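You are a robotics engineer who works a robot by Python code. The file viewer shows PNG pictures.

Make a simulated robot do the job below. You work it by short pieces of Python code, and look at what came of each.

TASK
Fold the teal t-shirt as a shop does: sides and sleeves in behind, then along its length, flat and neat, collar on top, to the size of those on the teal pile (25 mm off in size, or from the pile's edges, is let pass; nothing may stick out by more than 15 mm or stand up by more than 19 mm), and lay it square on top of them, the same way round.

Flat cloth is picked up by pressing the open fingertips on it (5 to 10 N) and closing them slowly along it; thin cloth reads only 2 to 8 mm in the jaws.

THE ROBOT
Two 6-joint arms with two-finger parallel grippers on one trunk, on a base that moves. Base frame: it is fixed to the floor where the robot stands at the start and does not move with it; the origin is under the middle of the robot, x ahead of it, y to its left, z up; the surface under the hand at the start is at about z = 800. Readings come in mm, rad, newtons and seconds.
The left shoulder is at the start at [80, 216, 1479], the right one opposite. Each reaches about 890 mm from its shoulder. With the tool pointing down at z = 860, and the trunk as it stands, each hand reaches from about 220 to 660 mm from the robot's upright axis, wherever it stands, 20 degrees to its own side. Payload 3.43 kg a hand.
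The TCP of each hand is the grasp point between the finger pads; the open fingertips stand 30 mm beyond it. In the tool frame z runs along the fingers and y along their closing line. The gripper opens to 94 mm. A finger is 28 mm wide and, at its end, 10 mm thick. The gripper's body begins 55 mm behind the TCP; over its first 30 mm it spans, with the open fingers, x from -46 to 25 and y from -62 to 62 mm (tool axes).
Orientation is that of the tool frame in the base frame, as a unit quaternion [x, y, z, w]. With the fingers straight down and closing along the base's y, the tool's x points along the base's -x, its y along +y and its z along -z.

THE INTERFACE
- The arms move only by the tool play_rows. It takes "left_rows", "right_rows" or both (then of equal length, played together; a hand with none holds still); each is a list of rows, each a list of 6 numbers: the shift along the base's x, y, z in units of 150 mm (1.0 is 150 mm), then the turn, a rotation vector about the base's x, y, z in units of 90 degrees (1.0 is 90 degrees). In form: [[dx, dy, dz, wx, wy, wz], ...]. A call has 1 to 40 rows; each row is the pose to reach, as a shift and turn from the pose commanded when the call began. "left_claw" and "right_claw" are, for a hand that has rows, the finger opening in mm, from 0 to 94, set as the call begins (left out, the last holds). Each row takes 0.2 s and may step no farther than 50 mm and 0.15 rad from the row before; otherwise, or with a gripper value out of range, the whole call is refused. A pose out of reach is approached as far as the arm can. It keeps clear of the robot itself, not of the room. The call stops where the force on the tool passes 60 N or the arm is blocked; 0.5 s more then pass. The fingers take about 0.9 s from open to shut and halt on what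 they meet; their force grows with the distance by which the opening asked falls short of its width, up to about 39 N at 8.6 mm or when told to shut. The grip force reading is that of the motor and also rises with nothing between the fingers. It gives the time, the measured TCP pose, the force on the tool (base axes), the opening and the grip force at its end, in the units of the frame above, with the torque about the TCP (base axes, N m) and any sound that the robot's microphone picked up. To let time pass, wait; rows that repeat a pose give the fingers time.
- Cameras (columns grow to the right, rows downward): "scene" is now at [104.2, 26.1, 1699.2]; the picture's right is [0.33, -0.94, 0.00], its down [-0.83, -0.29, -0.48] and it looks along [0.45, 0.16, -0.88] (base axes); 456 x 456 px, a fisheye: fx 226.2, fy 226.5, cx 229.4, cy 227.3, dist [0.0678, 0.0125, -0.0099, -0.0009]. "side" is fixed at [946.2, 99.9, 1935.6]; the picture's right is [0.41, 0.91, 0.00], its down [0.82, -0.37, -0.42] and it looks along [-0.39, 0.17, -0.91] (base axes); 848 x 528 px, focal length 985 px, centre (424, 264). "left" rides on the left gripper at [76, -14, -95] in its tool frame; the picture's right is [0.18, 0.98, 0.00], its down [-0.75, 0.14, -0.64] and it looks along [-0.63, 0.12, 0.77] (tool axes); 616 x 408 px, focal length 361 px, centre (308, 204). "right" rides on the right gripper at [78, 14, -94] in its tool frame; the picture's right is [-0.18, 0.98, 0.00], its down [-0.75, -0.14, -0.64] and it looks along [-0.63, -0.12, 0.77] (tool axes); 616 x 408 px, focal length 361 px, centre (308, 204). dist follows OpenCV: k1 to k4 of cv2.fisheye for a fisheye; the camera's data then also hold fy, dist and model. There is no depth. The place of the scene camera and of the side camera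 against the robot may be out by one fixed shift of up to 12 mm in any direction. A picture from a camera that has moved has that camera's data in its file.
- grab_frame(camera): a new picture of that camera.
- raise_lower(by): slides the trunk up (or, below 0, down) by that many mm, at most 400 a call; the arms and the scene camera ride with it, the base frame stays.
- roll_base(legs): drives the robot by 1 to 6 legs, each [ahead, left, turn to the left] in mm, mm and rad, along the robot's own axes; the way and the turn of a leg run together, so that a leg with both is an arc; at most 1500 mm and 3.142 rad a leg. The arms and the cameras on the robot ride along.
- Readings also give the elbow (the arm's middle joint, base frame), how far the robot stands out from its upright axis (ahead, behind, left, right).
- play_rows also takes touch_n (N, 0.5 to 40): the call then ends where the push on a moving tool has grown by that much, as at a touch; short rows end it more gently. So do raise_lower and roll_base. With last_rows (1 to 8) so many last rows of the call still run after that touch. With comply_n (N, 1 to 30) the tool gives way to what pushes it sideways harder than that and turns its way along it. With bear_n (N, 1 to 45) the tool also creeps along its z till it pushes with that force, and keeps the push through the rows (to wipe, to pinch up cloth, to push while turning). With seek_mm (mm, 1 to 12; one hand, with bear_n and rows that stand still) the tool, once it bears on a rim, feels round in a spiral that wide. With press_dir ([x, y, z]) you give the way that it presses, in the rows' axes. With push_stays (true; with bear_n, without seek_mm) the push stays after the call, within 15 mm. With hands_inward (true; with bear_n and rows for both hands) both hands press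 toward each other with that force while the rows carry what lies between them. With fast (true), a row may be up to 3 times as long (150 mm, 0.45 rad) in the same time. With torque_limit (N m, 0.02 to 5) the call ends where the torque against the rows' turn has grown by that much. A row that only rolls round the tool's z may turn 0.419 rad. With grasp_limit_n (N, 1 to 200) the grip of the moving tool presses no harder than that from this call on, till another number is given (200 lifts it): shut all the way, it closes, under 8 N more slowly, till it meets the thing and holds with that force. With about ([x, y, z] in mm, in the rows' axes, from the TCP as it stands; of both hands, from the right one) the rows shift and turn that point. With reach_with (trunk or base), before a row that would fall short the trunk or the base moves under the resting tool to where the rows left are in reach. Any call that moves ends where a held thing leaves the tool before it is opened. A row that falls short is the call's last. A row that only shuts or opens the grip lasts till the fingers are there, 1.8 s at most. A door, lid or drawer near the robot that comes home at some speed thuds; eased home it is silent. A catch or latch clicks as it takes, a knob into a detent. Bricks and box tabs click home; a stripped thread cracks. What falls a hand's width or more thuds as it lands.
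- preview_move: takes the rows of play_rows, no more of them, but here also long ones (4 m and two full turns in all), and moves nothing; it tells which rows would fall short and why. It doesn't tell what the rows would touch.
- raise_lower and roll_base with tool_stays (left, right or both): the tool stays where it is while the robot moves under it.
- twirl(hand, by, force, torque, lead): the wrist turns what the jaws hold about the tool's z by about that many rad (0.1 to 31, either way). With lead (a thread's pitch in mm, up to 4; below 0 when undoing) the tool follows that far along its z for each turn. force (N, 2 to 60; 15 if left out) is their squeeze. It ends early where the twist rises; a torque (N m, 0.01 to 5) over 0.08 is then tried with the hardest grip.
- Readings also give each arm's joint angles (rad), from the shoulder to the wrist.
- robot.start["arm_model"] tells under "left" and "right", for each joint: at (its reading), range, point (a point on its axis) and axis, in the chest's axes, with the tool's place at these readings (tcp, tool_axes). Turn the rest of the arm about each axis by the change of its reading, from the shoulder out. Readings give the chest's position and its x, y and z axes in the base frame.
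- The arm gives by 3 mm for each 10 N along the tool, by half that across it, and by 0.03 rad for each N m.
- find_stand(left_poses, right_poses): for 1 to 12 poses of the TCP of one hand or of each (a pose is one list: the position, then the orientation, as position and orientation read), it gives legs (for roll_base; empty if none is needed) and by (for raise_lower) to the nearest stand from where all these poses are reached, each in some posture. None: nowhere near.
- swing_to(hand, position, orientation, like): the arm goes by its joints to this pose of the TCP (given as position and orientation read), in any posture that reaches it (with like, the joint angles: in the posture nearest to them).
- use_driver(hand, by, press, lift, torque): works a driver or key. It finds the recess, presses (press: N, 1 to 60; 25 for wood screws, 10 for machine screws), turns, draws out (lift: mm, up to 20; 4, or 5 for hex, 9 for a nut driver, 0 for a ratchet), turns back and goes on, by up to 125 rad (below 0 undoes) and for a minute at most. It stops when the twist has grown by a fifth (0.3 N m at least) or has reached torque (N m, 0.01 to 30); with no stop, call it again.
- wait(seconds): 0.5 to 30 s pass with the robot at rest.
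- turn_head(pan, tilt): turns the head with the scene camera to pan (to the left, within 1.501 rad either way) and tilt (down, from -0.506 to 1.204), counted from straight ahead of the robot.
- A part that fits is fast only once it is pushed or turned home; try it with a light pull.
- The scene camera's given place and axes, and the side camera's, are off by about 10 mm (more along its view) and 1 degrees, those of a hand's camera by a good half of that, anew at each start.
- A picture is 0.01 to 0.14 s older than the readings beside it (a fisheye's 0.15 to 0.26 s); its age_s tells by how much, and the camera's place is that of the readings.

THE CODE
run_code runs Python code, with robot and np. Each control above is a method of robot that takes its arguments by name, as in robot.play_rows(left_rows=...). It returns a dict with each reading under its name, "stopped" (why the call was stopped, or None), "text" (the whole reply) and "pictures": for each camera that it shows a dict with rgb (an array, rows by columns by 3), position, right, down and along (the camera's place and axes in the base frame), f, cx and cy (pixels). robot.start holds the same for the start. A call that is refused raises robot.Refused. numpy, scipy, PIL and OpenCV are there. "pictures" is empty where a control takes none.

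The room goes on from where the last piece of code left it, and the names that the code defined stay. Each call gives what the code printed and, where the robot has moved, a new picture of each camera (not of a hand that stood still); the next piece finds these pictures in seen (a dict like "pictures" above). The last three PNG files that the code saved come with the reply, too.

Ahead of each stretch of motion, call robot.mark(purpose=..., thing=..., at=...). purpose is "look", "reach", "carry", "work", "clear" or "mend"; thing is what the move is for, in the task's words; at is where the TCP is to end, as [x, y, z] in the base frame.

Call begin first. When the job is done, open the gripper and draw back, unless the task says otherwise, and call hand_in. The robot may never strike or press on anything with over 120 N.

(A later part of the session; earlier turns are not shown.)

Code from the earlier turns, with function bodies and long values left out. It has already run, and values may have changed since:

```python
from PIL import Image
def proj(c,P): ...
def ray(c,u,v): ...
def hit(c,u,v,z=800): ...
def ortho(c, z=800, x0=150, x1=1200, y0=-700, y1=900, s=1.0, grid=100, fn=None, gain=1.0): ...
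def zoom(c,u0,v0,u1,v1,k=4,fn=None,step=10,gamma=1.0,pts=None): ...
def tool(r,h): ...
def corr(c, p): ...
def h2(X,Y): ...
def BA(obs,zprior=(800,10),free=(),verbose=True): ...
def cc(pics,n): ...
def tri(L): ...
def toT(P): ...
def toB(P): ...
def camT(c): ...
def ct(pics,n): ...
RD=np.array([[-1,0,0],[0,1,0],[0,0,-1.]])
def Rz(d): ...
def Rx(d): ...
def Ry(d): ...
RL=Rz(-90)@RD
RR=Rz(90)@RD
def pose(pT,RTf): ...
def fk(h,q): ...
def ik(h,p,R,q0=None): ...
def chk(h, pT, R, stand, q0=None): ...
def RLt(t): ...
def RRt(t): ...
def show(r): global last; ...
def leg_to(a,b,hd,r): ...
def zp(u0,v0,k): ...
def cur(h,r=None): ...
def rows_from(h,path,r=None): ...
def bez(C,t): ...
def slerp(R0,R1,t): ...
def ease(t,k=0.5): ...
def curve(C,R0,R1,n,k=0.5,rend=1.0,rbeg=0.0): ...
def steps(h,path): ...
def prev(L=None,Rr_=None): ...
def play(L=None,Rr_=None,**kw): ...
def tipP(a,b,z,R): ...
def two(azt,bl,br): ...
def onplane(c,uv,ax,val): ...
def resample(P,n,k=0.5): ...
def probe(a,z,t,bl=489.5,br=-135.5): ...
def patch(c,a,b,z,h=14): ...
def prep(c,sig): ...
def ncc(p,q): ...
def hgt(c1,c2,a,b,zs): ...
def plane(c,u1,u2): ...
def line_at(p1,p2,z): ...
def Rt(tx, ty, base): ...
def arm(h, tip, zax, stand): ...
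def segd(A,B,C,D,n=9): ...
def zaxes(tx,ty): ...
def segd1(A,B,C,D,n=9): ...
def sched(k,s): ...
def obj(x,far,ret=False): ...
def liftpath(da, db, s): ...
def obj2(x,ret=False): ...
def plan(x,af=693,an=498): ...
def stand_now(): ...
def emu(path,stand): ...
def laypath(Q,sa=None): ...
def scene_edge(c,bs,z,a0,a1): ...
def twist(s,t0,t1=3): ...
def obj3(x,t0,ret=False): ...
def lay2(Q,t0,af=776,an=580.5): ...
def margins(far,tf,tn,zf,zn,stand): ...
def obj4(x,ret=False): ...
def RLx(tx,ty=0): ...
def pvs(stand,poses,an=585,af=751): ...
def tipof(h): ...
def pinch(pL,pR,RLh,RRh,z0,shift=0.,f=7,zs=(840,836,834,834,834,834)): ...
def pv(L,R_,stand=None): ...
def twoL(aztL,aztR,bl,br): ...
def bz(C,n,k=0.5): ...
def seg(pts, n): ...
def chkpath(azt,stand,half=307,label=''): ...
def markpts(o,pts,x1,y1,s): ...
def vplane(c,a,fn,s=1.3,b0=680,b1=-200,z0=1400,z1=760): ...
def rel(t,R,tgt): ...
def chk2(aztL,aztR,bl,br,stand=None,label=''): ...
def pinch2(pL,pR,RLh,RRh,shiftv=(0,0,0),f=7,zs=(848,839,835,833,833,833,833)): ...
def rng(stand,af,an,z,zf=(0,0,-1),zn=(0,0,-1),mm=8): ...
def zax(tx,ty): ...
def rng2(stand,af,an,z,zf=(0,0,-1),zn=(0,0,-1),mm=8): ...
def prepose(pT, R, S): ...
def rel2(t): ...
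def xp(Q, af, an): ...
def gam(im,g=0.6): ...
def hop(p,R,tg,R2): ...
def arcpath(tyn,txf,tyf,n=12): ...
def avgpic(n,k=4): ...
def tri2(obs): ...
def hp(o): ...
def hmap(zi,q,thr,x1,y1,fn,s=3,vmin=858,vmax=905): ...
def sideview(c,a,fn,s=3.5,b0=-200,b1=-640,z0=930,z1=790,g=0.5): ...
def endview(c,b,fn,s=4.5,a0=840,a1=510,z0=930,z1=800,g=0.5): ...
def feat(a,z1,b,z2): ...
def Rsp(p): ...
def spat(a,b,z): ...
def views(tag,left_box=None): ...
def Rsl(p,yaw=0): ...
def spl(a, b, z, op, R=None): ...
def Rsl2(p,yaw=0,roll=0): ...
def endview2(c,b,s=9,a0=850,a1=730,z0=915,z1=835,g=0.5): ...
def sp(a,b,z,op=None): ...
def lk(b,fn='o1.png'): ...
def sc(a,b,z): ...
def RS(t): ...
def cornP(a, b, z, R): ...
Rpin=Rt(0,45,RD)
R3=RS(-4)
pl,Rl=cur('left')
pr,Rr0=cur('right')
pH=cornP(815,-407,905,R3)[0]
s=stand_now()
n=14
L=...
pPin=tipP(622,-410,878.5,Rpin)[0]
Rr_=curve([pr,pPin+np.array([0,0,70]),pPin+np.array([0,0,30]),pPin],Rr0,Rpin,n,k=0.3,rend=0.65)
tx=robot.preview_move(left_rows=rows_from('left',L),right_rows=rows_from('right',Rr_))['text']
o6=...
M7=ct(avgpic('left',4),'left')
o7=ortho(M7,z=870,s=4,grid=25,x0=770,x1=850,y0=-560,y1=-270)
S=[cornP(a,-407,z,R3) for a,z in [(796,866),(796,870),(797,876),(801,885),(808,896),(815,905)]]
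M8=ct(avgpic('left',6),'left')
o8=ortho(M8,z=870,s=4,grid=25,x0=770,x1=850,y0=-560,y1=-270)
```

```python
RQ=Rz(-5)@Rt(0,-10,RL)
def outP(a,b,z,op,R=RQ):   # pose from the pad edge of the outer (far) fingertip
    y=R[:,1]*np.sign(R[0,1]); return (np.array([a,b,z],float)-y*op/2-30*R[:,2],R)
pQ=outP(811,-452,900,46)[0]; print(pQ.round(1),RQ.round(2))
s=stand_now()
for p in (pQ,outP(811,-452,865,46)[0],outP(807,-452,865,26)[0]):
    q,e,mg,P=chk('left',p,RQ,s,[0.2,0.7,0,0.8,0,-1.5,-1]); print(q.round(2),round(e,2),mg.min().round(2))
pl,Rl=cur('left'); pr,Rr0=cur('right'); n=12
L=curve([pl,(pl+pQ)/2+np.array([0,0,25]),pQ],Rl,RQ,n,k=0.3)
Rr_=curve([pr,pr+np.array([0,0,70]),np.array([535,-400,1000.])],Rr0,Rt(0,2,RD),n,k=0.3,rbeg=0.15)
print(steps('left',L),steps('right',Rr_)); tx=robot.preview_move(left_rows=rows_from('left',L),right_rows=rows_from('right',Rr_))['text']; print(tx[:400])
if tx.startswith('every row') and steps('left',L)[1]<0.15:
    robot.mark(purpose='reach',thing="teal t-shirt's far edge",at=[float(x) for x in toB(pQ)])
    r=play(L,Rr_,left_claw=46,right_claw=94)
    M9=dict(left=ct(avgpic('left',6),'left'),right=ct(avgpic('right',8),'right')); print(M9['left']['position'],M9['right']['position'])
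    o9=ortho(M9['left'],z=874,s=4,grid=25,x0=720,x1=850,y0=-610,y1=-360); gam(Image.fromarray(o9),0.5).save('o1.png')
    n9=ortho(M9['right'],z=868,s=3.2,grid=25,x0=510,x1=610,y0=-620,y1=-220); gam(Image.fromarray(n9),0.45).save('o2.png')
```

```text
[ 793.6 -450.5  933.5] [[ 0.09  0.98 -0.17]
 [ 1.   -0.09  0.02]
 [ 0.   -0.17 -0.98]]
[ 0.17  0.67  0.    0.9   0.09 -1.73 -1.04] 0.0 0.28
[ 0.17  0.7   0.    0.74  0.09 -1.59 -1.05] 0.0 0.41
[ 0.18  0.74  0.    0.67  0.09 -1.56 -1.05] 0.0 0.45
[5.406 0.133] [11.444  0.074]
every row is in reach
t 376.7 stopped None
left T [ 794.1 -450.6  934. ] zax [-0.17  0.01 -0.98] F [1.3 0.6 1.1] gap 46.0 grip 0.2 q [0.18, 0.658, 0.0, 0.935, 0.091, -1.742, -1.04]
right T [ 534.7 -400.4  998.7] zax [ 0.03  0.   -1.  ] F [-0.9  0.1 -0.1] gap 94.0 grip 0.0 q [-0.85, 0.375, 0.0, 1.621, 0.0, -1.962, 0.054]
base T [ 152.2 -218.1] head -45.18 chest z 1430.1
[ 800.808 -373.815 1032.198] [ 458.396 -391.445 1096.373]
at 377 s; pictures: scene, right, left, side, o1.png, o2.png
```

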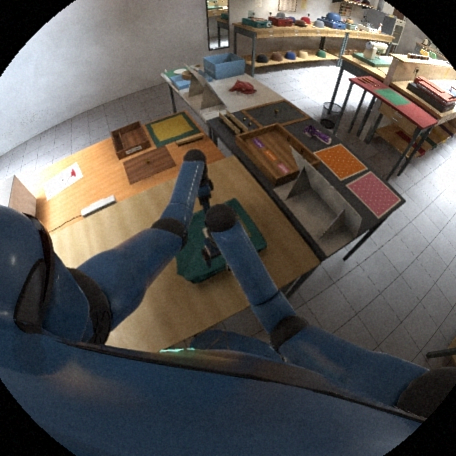

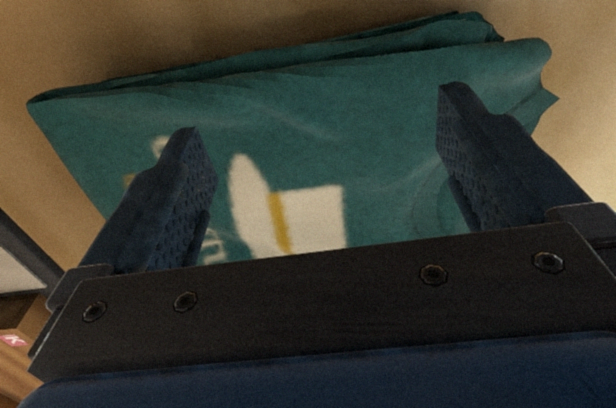

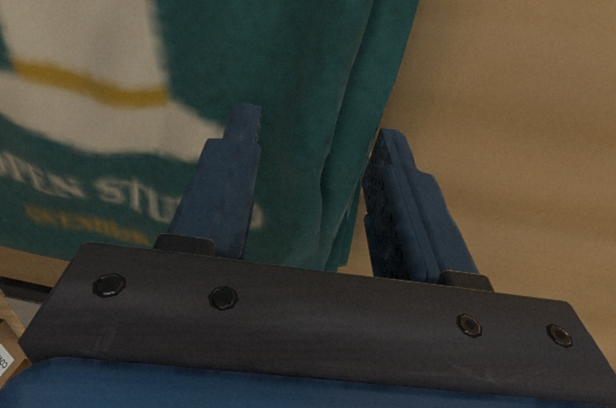

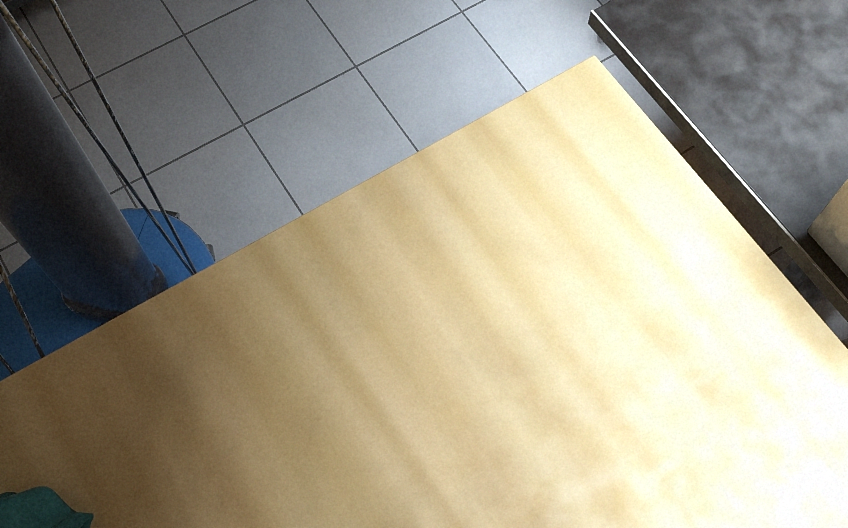

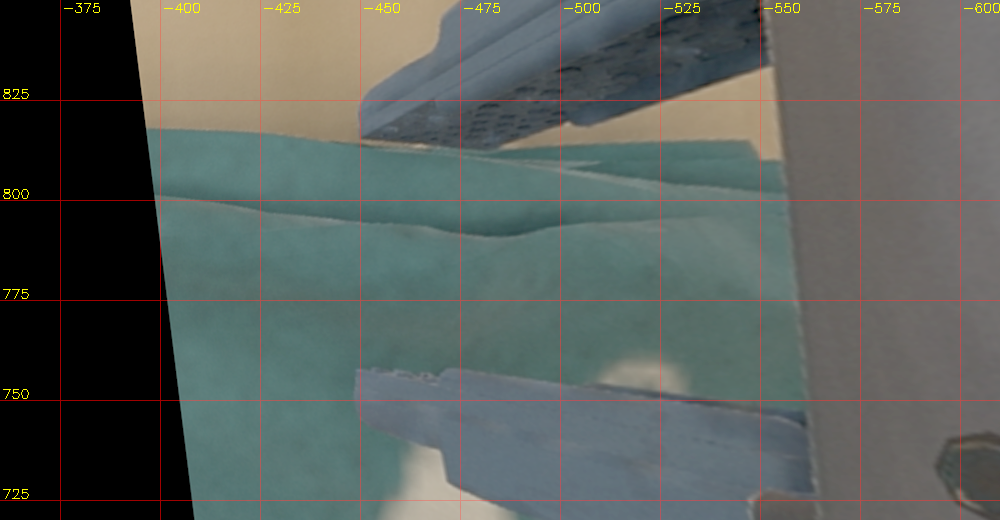

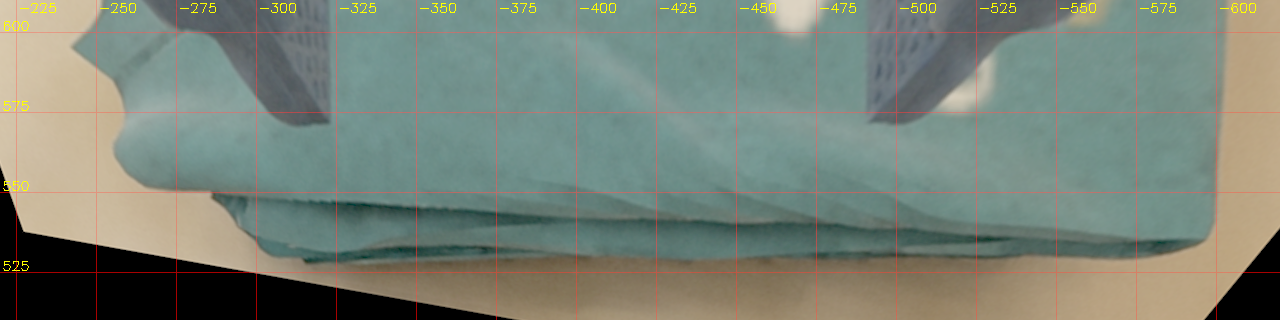

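```python
D=[outP(a,-452,z,46) for a,z in [(812,888),(811,875),(809,868),(807.5,864.5),(807,864.5)]]
robot.mark(purpose='work',thing="teal t-shirt's far edge (draw the top over the hem)",at=[float(x) for x in toB(outP(804,-452,864.5,22)[0])])
r=play(D,None)
pa=D[-1][0]; pb=outP(804.5,-452,864.5,22)[0]; print((pb-pa).round(1))
r=play([(pa+(pb-pa)*t,RQ) for t in (0.2,0.5,0.8,1,1)],None,left_claw=22,grasp_limit_n=15)
M10=dict(left=ct(avgpic('left',4),'left'),right=ct(avgpic('right',8),'right'))
o10=ortho(M10['left'],z=874,s=4,grid=25,x0=720,x1=850,y0=-610,y1=-360); gam(Image.fromarray(o10),0.5).save('o1.png')
n10=ortho(M10['right'],z=868,s=3.2,grid=25,x0=510,x1=610,y0=-620,y1=-220); gam(Image.fromarray(np.vstack([n9,n10])),0.45).save('o2.png')
```

```text
t 377.9 stopped None
left T [ 789.9 -450.6  897.9] zax [-0.17  0.02 -0.98] F [ 0.7 -0.7  0.9] gap 46.0 grip 0.1 q [0.173, 0.674, 0.0, 0.794, 0.086, -1.62, -1.037]
right T [ 534.5 -400.3  998.6] zax [ 0.03  0.   -1.  ] F [-1.  -0.1  0. ] gap 94.0 grip 0.1 q [-0.85, 0.375, 0.0, 1.621, 0.0, -1.962, 0.054]
base T [ 152.2 -218.1] head -45.18 chest z 1430.1
[ 9.3 -1.  -2.1]
t 379.3 stopped None
left T [ 797.7 -452.   897.1] zax [-0.17  0.02 -0.98] F [ 0.1 -1.1  0.9] gap 26.7 grip 0.8 q [0.18, 0.71, 0.0, 0.721, 0.086, -1.583, -1.052]
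right T [ 534.2 -400.3  998.7] zax [ 0.03  0.   -1.  ] F [-1.   0.1  0. ] gap 94.0 grip 0.1 q [-0.85, 0.375, 0.0, 1.621, 0.0, -1.962, 0.054]
base T [ 152.2 -218.1] head -45.18 chest z 1430.1
at 380 s; pictures: scene, left, side, o1.png, o2.png
```

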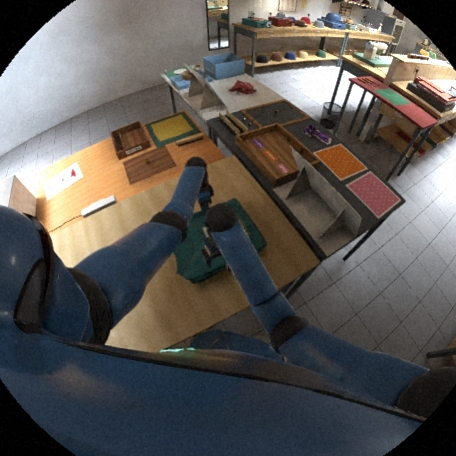

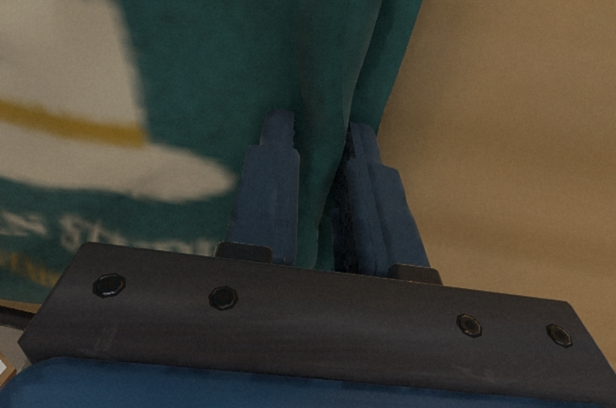

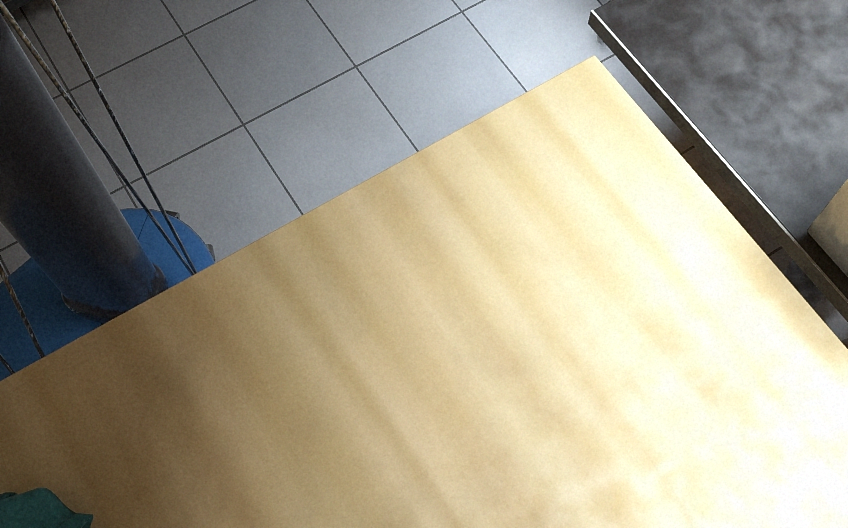

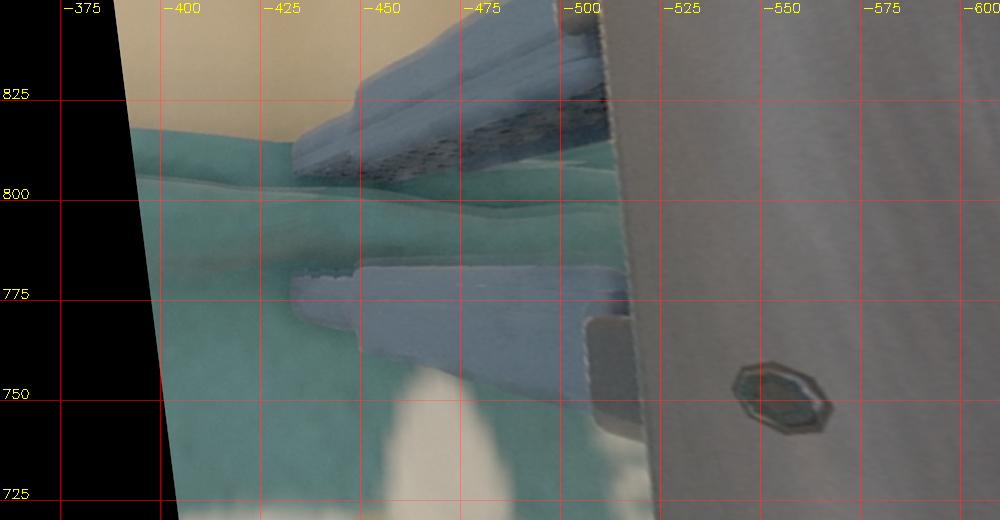

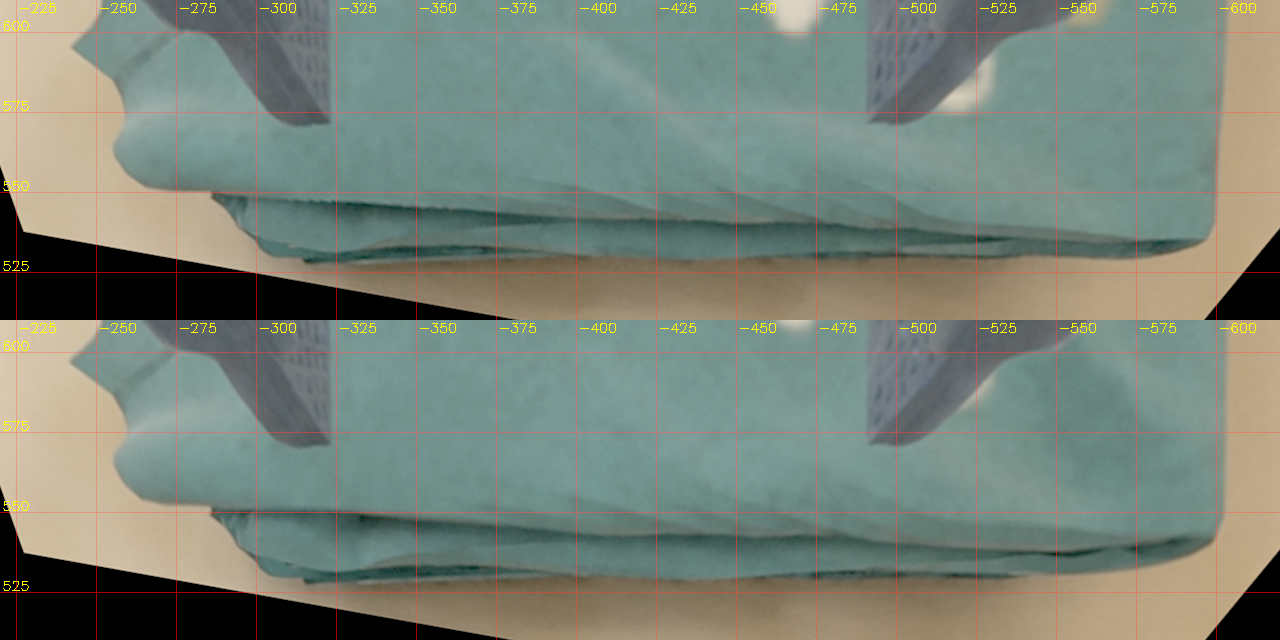

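```python
pc=outP(806,-452,864.5,16)[0]; pl=cur('left')[0]; print((pc-pl).round(1))
robot.mark(purpose='work',thing="teal t-shirt's far edge (draw the top over the hem)",at=[float(x) for x in toB(pc)])
L=[(pl+(pc-pl)*t,RQ) for t in (0.4,0.8,1)]
L+=[(pc+np.array(d),RQ) for d in ([1,0,2],[3,0,6],[6,0,12],[9,0,21],[10,2,32],[8,6,42])]
r=play(L,None,left_claw=16)
M11=dict(left=ct(avgpic('left',4),'left'),right=ct(avgpic('right',8),'right')); print(M11['left']['position'])
o11=ortho(M11['left'],z=874,s=4,grid=25,x0=720,x1=850,y0=-610,y1=-360); gam(Image.fromarray(o11),0.5).save('o1.png')
n11=ortho(M11['right'],z=868,s=3.2,grid=25,x0=510,x1=610,y0=-620,y1=-220); gam(Image.fromarray(np.vstack([n9,n11])),0.45).save('o2.png')
```

```text
[ 5.7  0.2 -1.7]
t 381.8 stopped None
left T [ 811.7 -444.9  936.5] zax [-0.18  0.01 -0.98] F [ 1.  -0.5  1. ] gap 17.1 grip 0.1 q [0.206, 0.709, 0.0, 0.85, 0.087, -1.712, -1.063]
right T [ 534.5 -400.3  998.7] zax [ 0.03  0.   -1.  ] F [-0.9  0.3 -0.1] gap 94.0 grip 0.1 q [-0.85, 0.375, 0.0, 1.621, 0.002, -1.962, 0.054]
base T [ 152.2 -218.1] head -45.18 chest z 1430.1
[ 817.956 -368.273 1034.805]
at 382 s; pictures: scene, left, side, o1.png, o2.png
```

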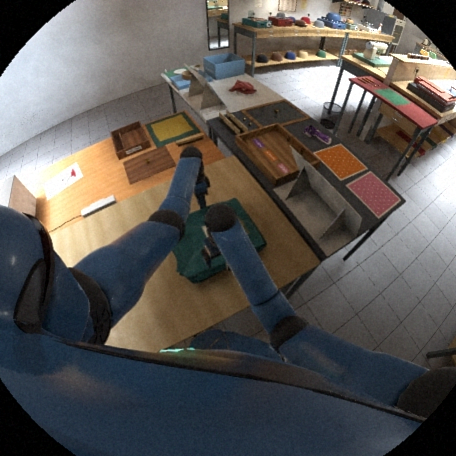

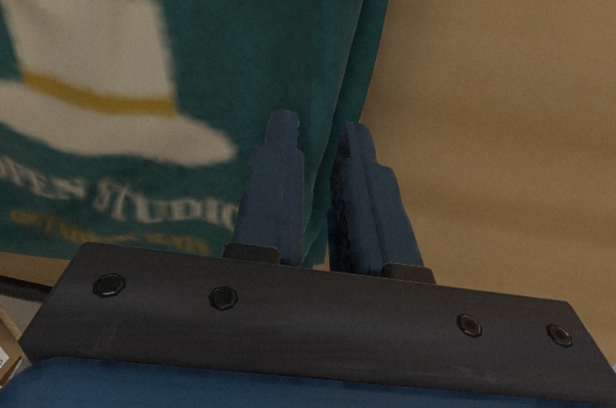

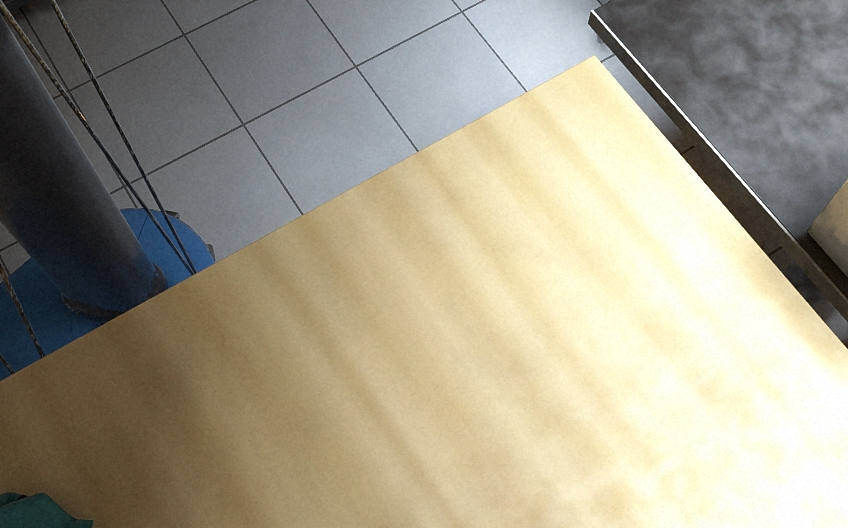

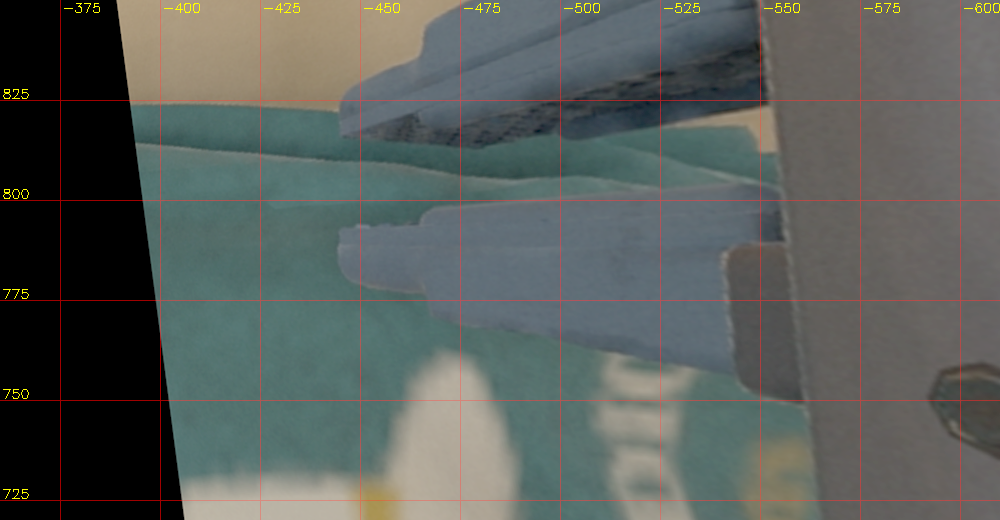

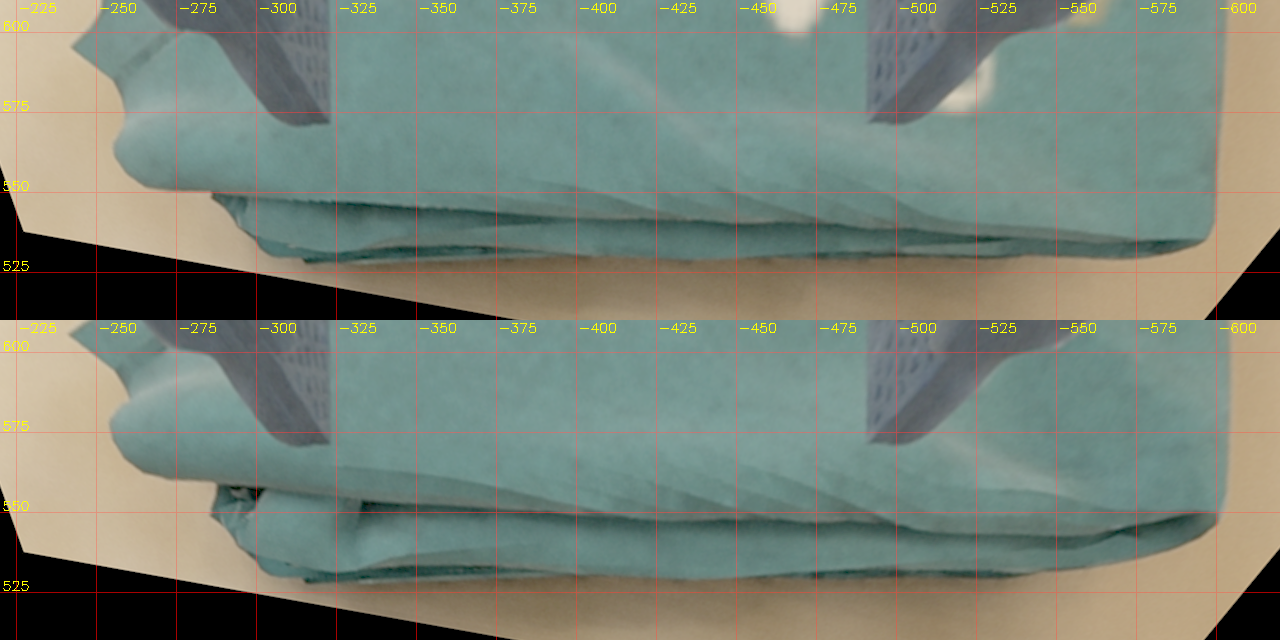

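```python
pl,Rl=cur('left'); pr,Rr0=cur('right'); n=13
Rview=Rt(-14,13,RL); pE=np.array([846,-215,1062.])
RN=Rt(8,6,RR); pN=np.array([548,-495,1005.]); print(pN+RN@np.array([78,14,-94]))
L=curve([pl,pl+np.array([0,40,70]),pE],Rl,Rview,n,k=0.3)
Rr_=curve([pr,pN],Rr0,RN,n,k=0.3)
print(steps('left',L),steps('right',Rr_)); tx=robot.preview_move(left_rows=rows_from('left',L),right_rows=rows_from('right',Rr_))['text']; print(tx[:400])
if tx.startswith('every row') and steps('right',Rr_)[1]<0.15:
    robot.mark(purpose='look',thing="teal t-shirt's side edges",at=[float(x) for x in toB(pN)])
    r=play(L,Rr_,left_claw=30,grasp_limit_n=200)
    M12=dict(left=ct(avgpic('left',6),'left'),right=ct(avgpic('right',8),'right'),scene=ct(avgpic('scene',8),'scene')); print(M12['left']['position'],M12['right']['position'])
    o=ortho(M12['left'],z=874,s=3.2,grid=25,x0=660,x1=850,y0=-620,y1=-220); gam(Image.fromarray(o),0.55).save('o1.png')
    o=ortho(M12['right'],z=874,s=3.2,grid=25,x0=490,x1=680,y0=-620,y1=-220); gam(Image.fromarray(o),0.45).save('o2.png')
```

```text
[ 524.251 -585.048 1085.271]
[26.983  0.037] [8.475 0.12 ]
every row is in reach
t 384.9 stopped None
left T [ 846.4 -214.9 1062.1] zax [ 0.23 -0.23 -0.94] F [ 0.4 -0.2 -0.8] gap 30.1 grip 0.0 q [0.698, 0.346, 0.0, 1.845, 0.229, -1.923, -1.339]
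right T [ 548.6 -495.  1005.1] zax [ 0.1   0.14 -0.98] F [-1.3 -0.4 -0.1] gap 94.0 grip 0.0 q [-0.593, 0.4, 0.0, 1.593, 0.164, -1.911, -1.7]
base T [ 152.2 -218.1] head -45.24 chest z 1430.1
[ 807.652 -118.838 1131.124] [ 528.53  -580.561 1092.804]
at 385 s; pictures: scene, right, left, side, o1.png, o2.png
```

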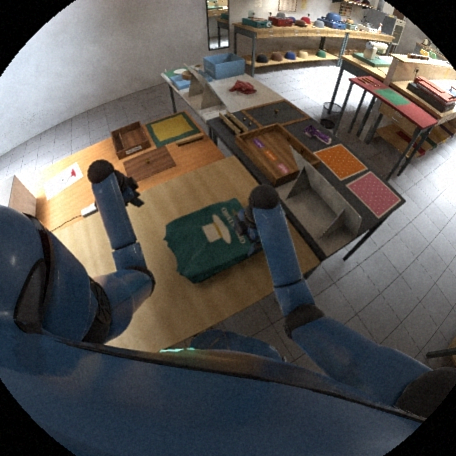

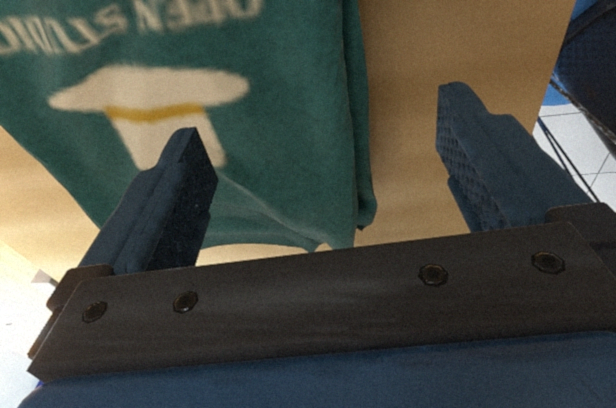

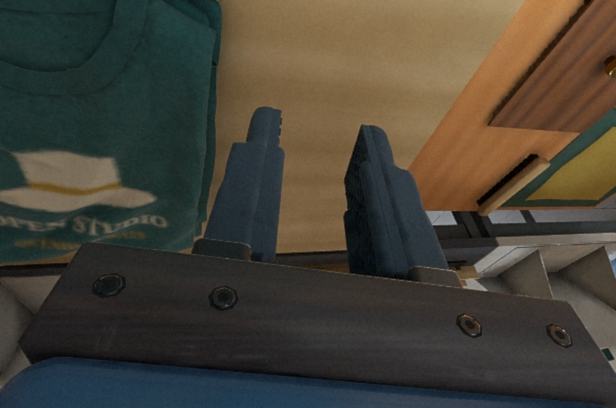

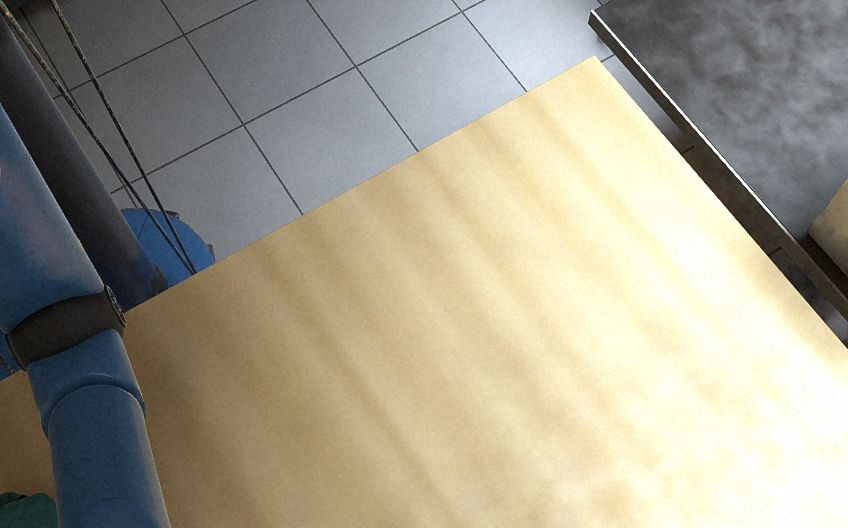

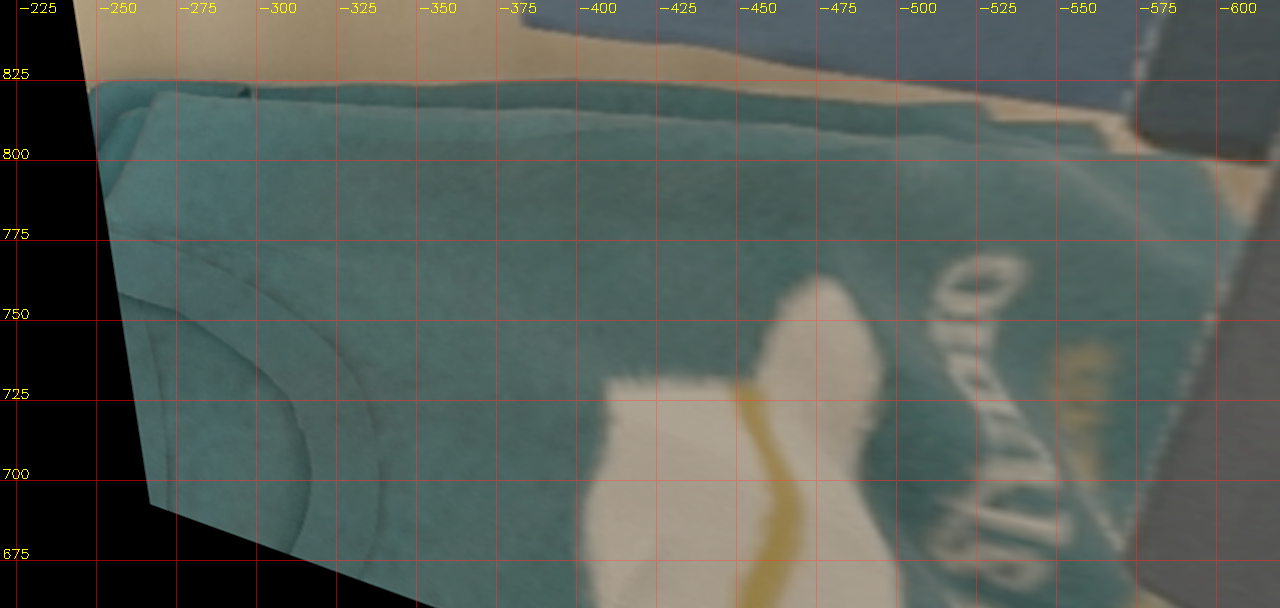

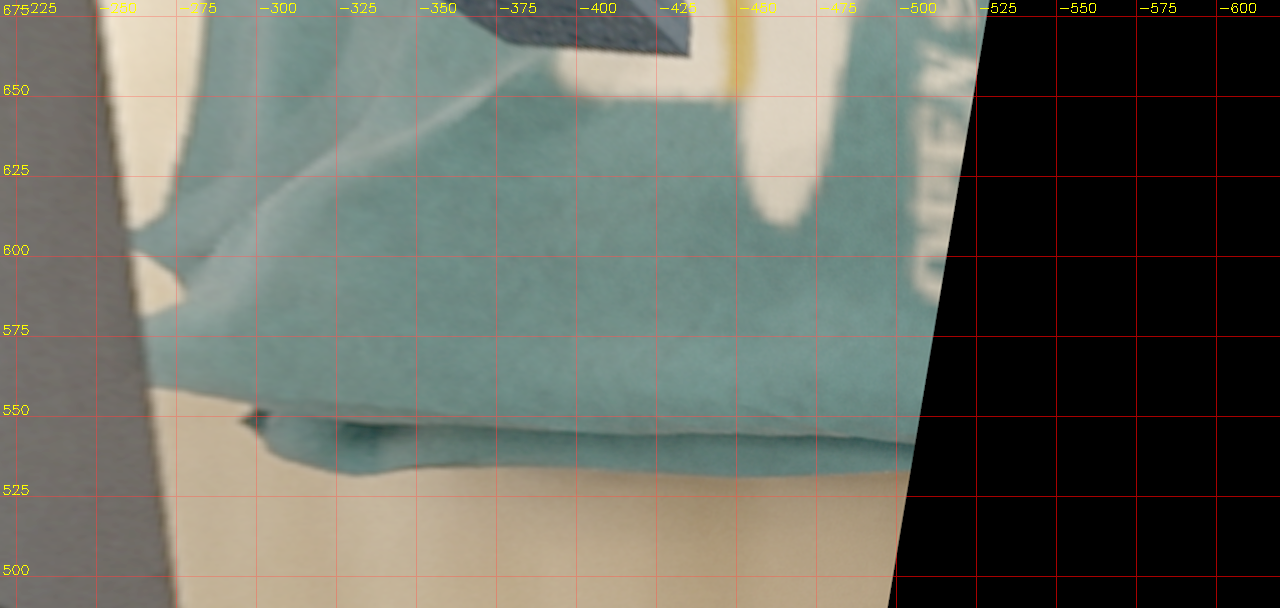

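```python
bx=dict(x0=540,x1=820,y0=-620,y1=-380)
A=[ortho(M12[k],z=880,s=2.2,grid=20,**bx) for k in ('left','right','scene')]
gam(Image.fromarray(np.hstack(A)),0.5).save('o1.png')
A=[ortho(M11[k],z=880,s=2.2,grid=20,**bx) for k in ('left','right')]
gam(Image.fromarray(np.hstack(A)),0.5).save('o2.png')
print(M12['scene']['position'])
gam(Image.fromarray(M12['right']['rgb']),0.5).crop((150,100,450,290)).resize((1200,760),Image.LANCZOS).save('o3.png')
```

```text
[ 242.588 -281.579 1654.675]
at 385 s; pictures: o1.png, o2.png, o3.png
```

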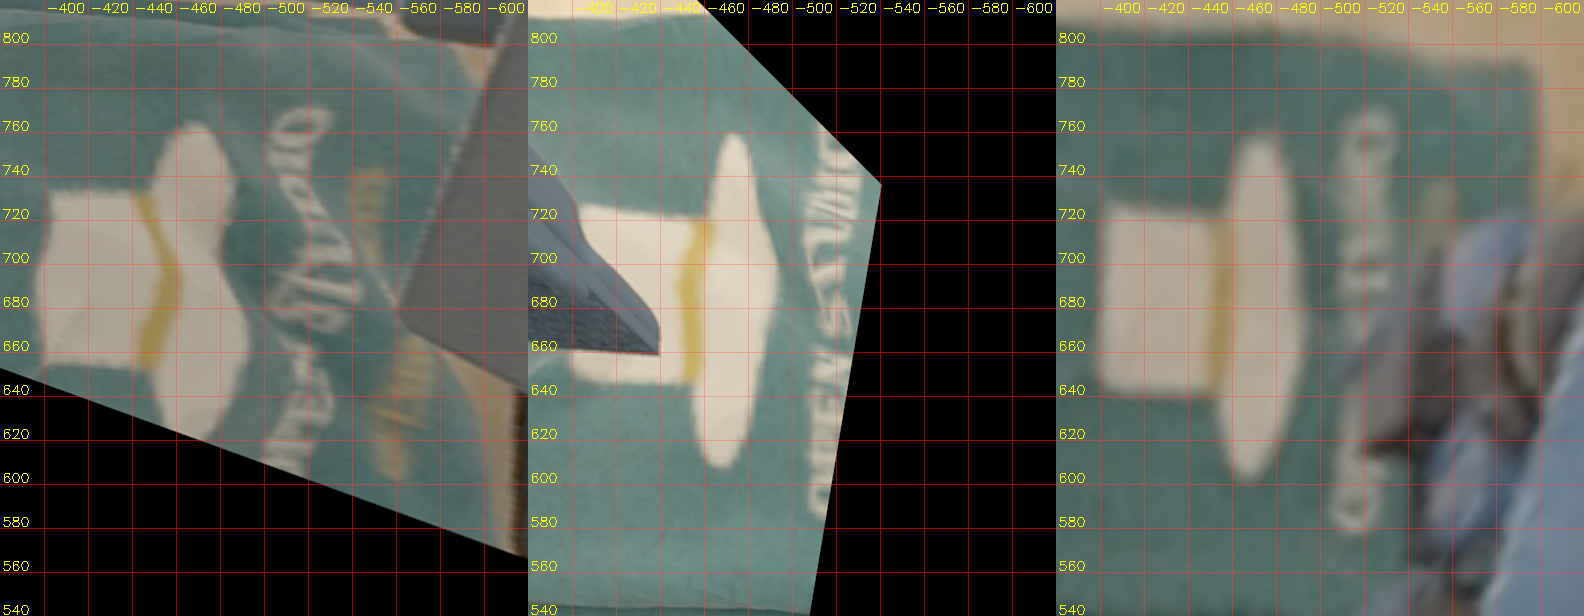

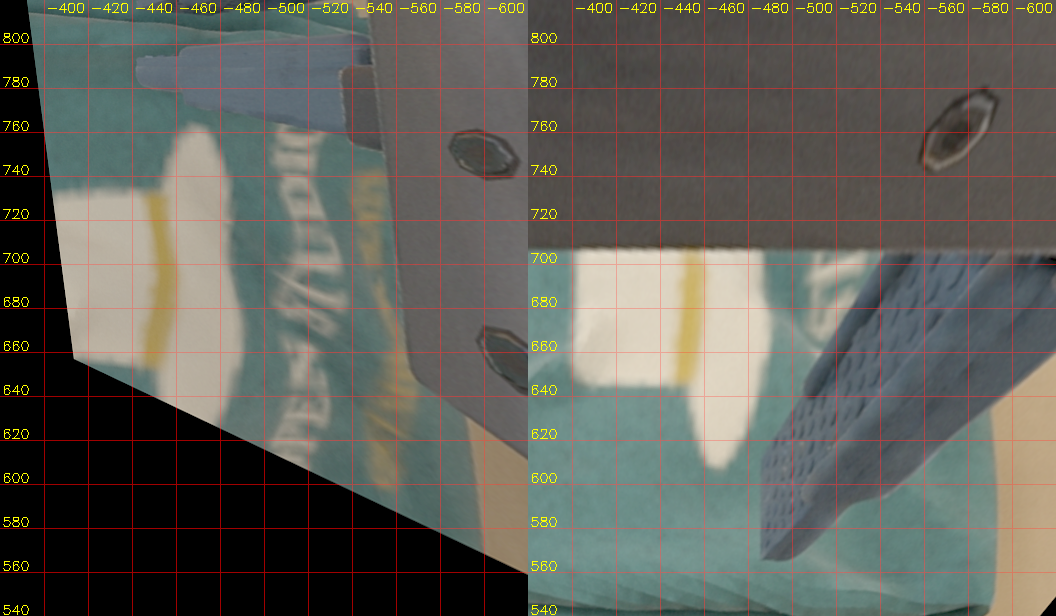

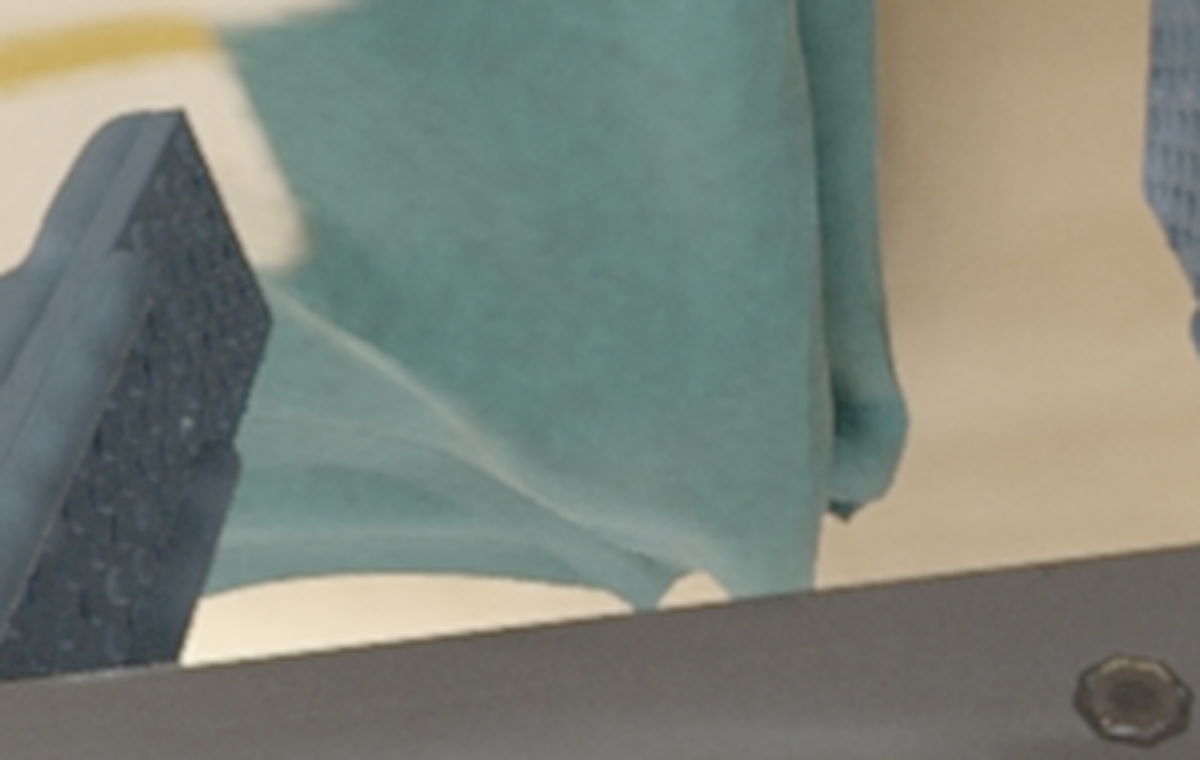

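```python
def nearP(a,b,z,op,R):   # pose from the pad edge of the near fingertip
    y=R[:,1]*np.sign(R[0,1]); return (np.array([a,b,z],float)+y*op/2-30*R[:,2],R)
RT25=Rt(0,25,RR); pr,Rr0=cur('right')
bq=-330
c0=nearP(531,bq,890,94,RT25)[0]
Rr_=curve([pr,c0+np.array([-15,-30,50]),c0],Rr0,RT25,8,k=0.3,rend=0.8)
Rr_+=[nearP(a,bq,z,94,RT25) for a,z in [(534,880),(538,873),(543,869.5),(548,868.5),(553,868.5),(558,868.5)]]
print(steps('right',Rr_)); tx=robot.preview_move(right_rows=rows_from('right',Rr_))['text']; print(tx[:400])
if tx.startswith('every row') and steps('right',Rr_)[1]<0.15:
    robot.mark(purpose='work',thing="teal t-shirt's hem corner (tuck it in)",at=[float(x) for x in toB(Rr_[-1][0])])
    r=play(None,Rr_)
    M13=dict(left=ct(avgpic('left',6),'left'),right=ct(avgpic('right',8),'right')); print(M13['right']['position'])
    o=ortho(M13['left'],z=874,s=3.2,grid=25,x0=760,x1=850,y0=-620,y1=-220); o0=ortho(M12['left'],z=874,s=3.2,grid=25,x0=760,x1=850,y0=-620,y1=-220); gam(Image.fromarray(np.vstack([o0,o])),0.55).save('o1.png')
    o=ortho(M13['right'],z=874,s=5,grid=25,x0=500,x1=640,y0=-420,y1=-230); gam(Image.fromarray(o),0.45).save('o2.png')
```

```text
[29.303  0.056]
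right hand would fall short: row 7, 8, 9, 10, 11, 12, 13, 14 (row 7: the arm would meet the robot's body; short by 8.0 mm and 0.017 rad; no clear posture reaches the last pose from here; it does with the base 0.0 mm ahead and 100.0 to the left; it does with the tool turned by [-0.035, 0.262, 0.0] rad about the base axes; with reach_with the robot looks for a place from which the rows are in reach)
at 385 s; pictures: scene, side
```

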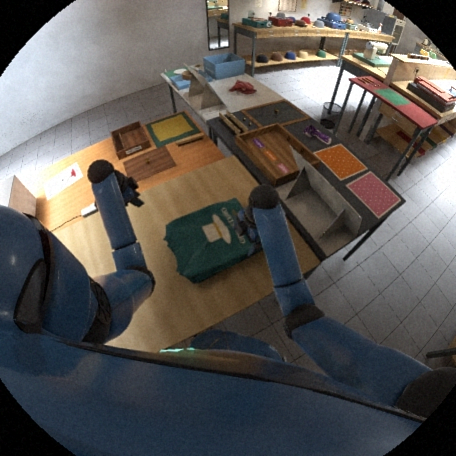

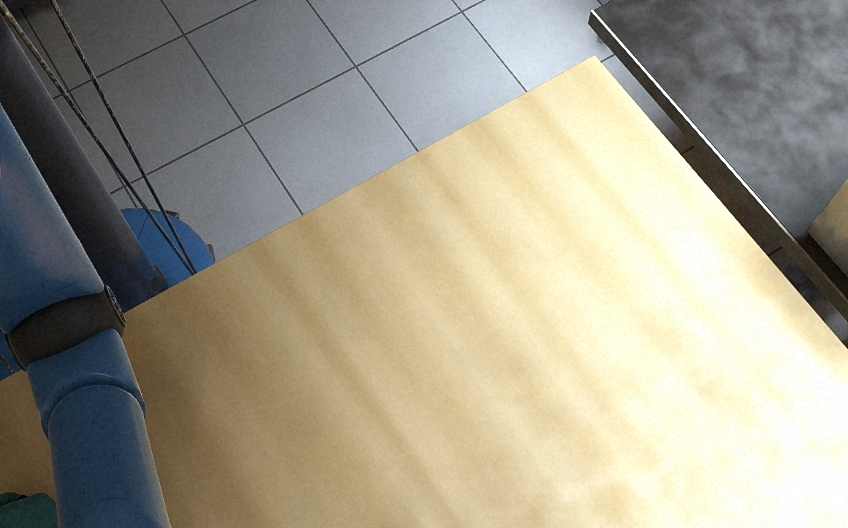

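```python
def tuck(R,bq=-330):
    pr,Rr0=cur('right'); c0=nearP(531,bq,890,94,R)[0]
    P=curve([pr,c0+np.array([-5,-30,50]),c0],Rr0,R,8,k=0.3,rend=0.8)
    return P+[nearP(a,bq,z,94,R) for a,z in [(534,880),(538,873),(543,869.5),(548,868.5),(553,868.5),(558,868.5)]]
for tx_,ty_ in [(0,18),(6,20),(10,22),(12,25),(15,25)]:
    P=tuck(Rt(tx_,ty_,RR)); print(tx_,ty_,robot.preview_move(right_rows=rows_from('right',P))['text'][:140])
```

```text
0 18 right hand would fall short: row 8, 9, 10, 11, 12, 13, 14 (row 8: the arm would meet the robot's body; short by 12.0 mm and 0.0 rad; no clea
6 20 every row is in reach
10 22 every row is in reach
12 25 every row is in reach
15 25 every row is in reach
at 385 s; pictures: scene, side
```

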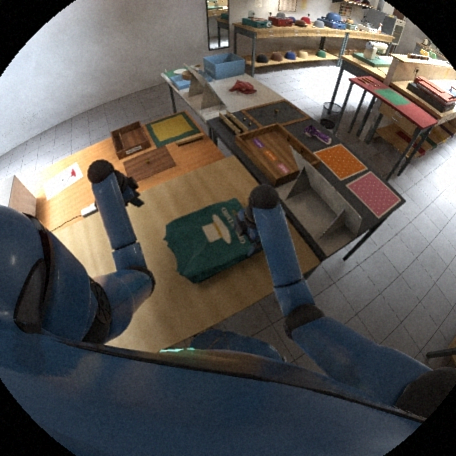

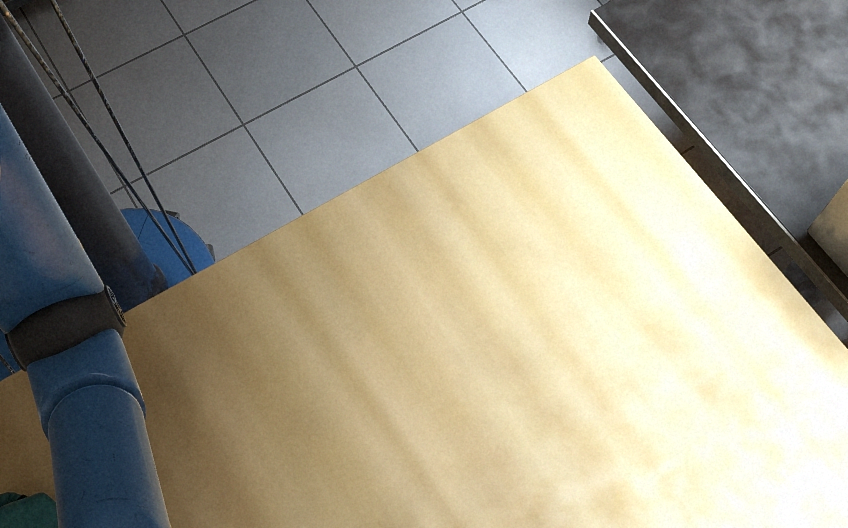

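```python
RU=Rt(10,22,RR); bq=-320
P=tuck(RU,bq); P=P[:8]+[nearP(a,bq,z,94,RU) for a,z in [(534,881),(538,874),(543,870.5),(548,869.5),(553,869.5),(558,869.5)]]
tx=robot.preview_move(right_rows=rows_from('right',P))['text']; print(steps('right',P),tx[:200])
if tx.startswith('every row'):
    robot.mark(purpose='work',thing="teal t-shirt's hem corner (tuck it in)",at=[float(x) for x in toB(P[-1][0])])
    r=play(None,P)
    M13=dict(left=ct(avgpic('left',6),'left'),right=ct(avgpic('right',8),'right')); print(M13['right']['position'])
    o=ortho(M13['left'],z=874,s=3.2,grid=25,x0=760,x1=850,y0=-620,y1=-220); o0=ortho(M12['left'],z=874,s=3.2,grid=25,x0=760,x1=850,y0=-620,y1=-220); gam(Image.fromarray(np.vstack([o0,o])),0.55).save('o1.png')
    o=ortho(M13['right'],z=874,s=5,grid=25,x0=500,x1=640,y0=-420,y1=-230); gam(Image.fromarray(o),0.45).save('o2.png')
```

```text
[29.891  0.044] every row is in reach
t 388.0 stopped None
left T [ 846.4 -215.6 1061.9] zax [ 0.23 -0.23 -0.95] F [ 1.  -0.5 -1.1] gap 30.1 grip 0.0 q [0.696, 0.346, 0.0, 1.845, 0.227, -1.923, -1.339]
right T [ 589.4 -327.8  913.4] zax [ 0.37  0.17 -0.91] F [-2.1 -0.1  0.1] gap 94.0 grip 0.0 q [-0.937, 0.295, 0.0, 1.412, 0.113, -1.3, -1.396]
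base T [ 152.2 -218.1] head -45.18 chest z 1430.1
[ 542.934 -415.319  988.297]
at 388 s; pictures: scene, right, side, o1.png, o2.png
```

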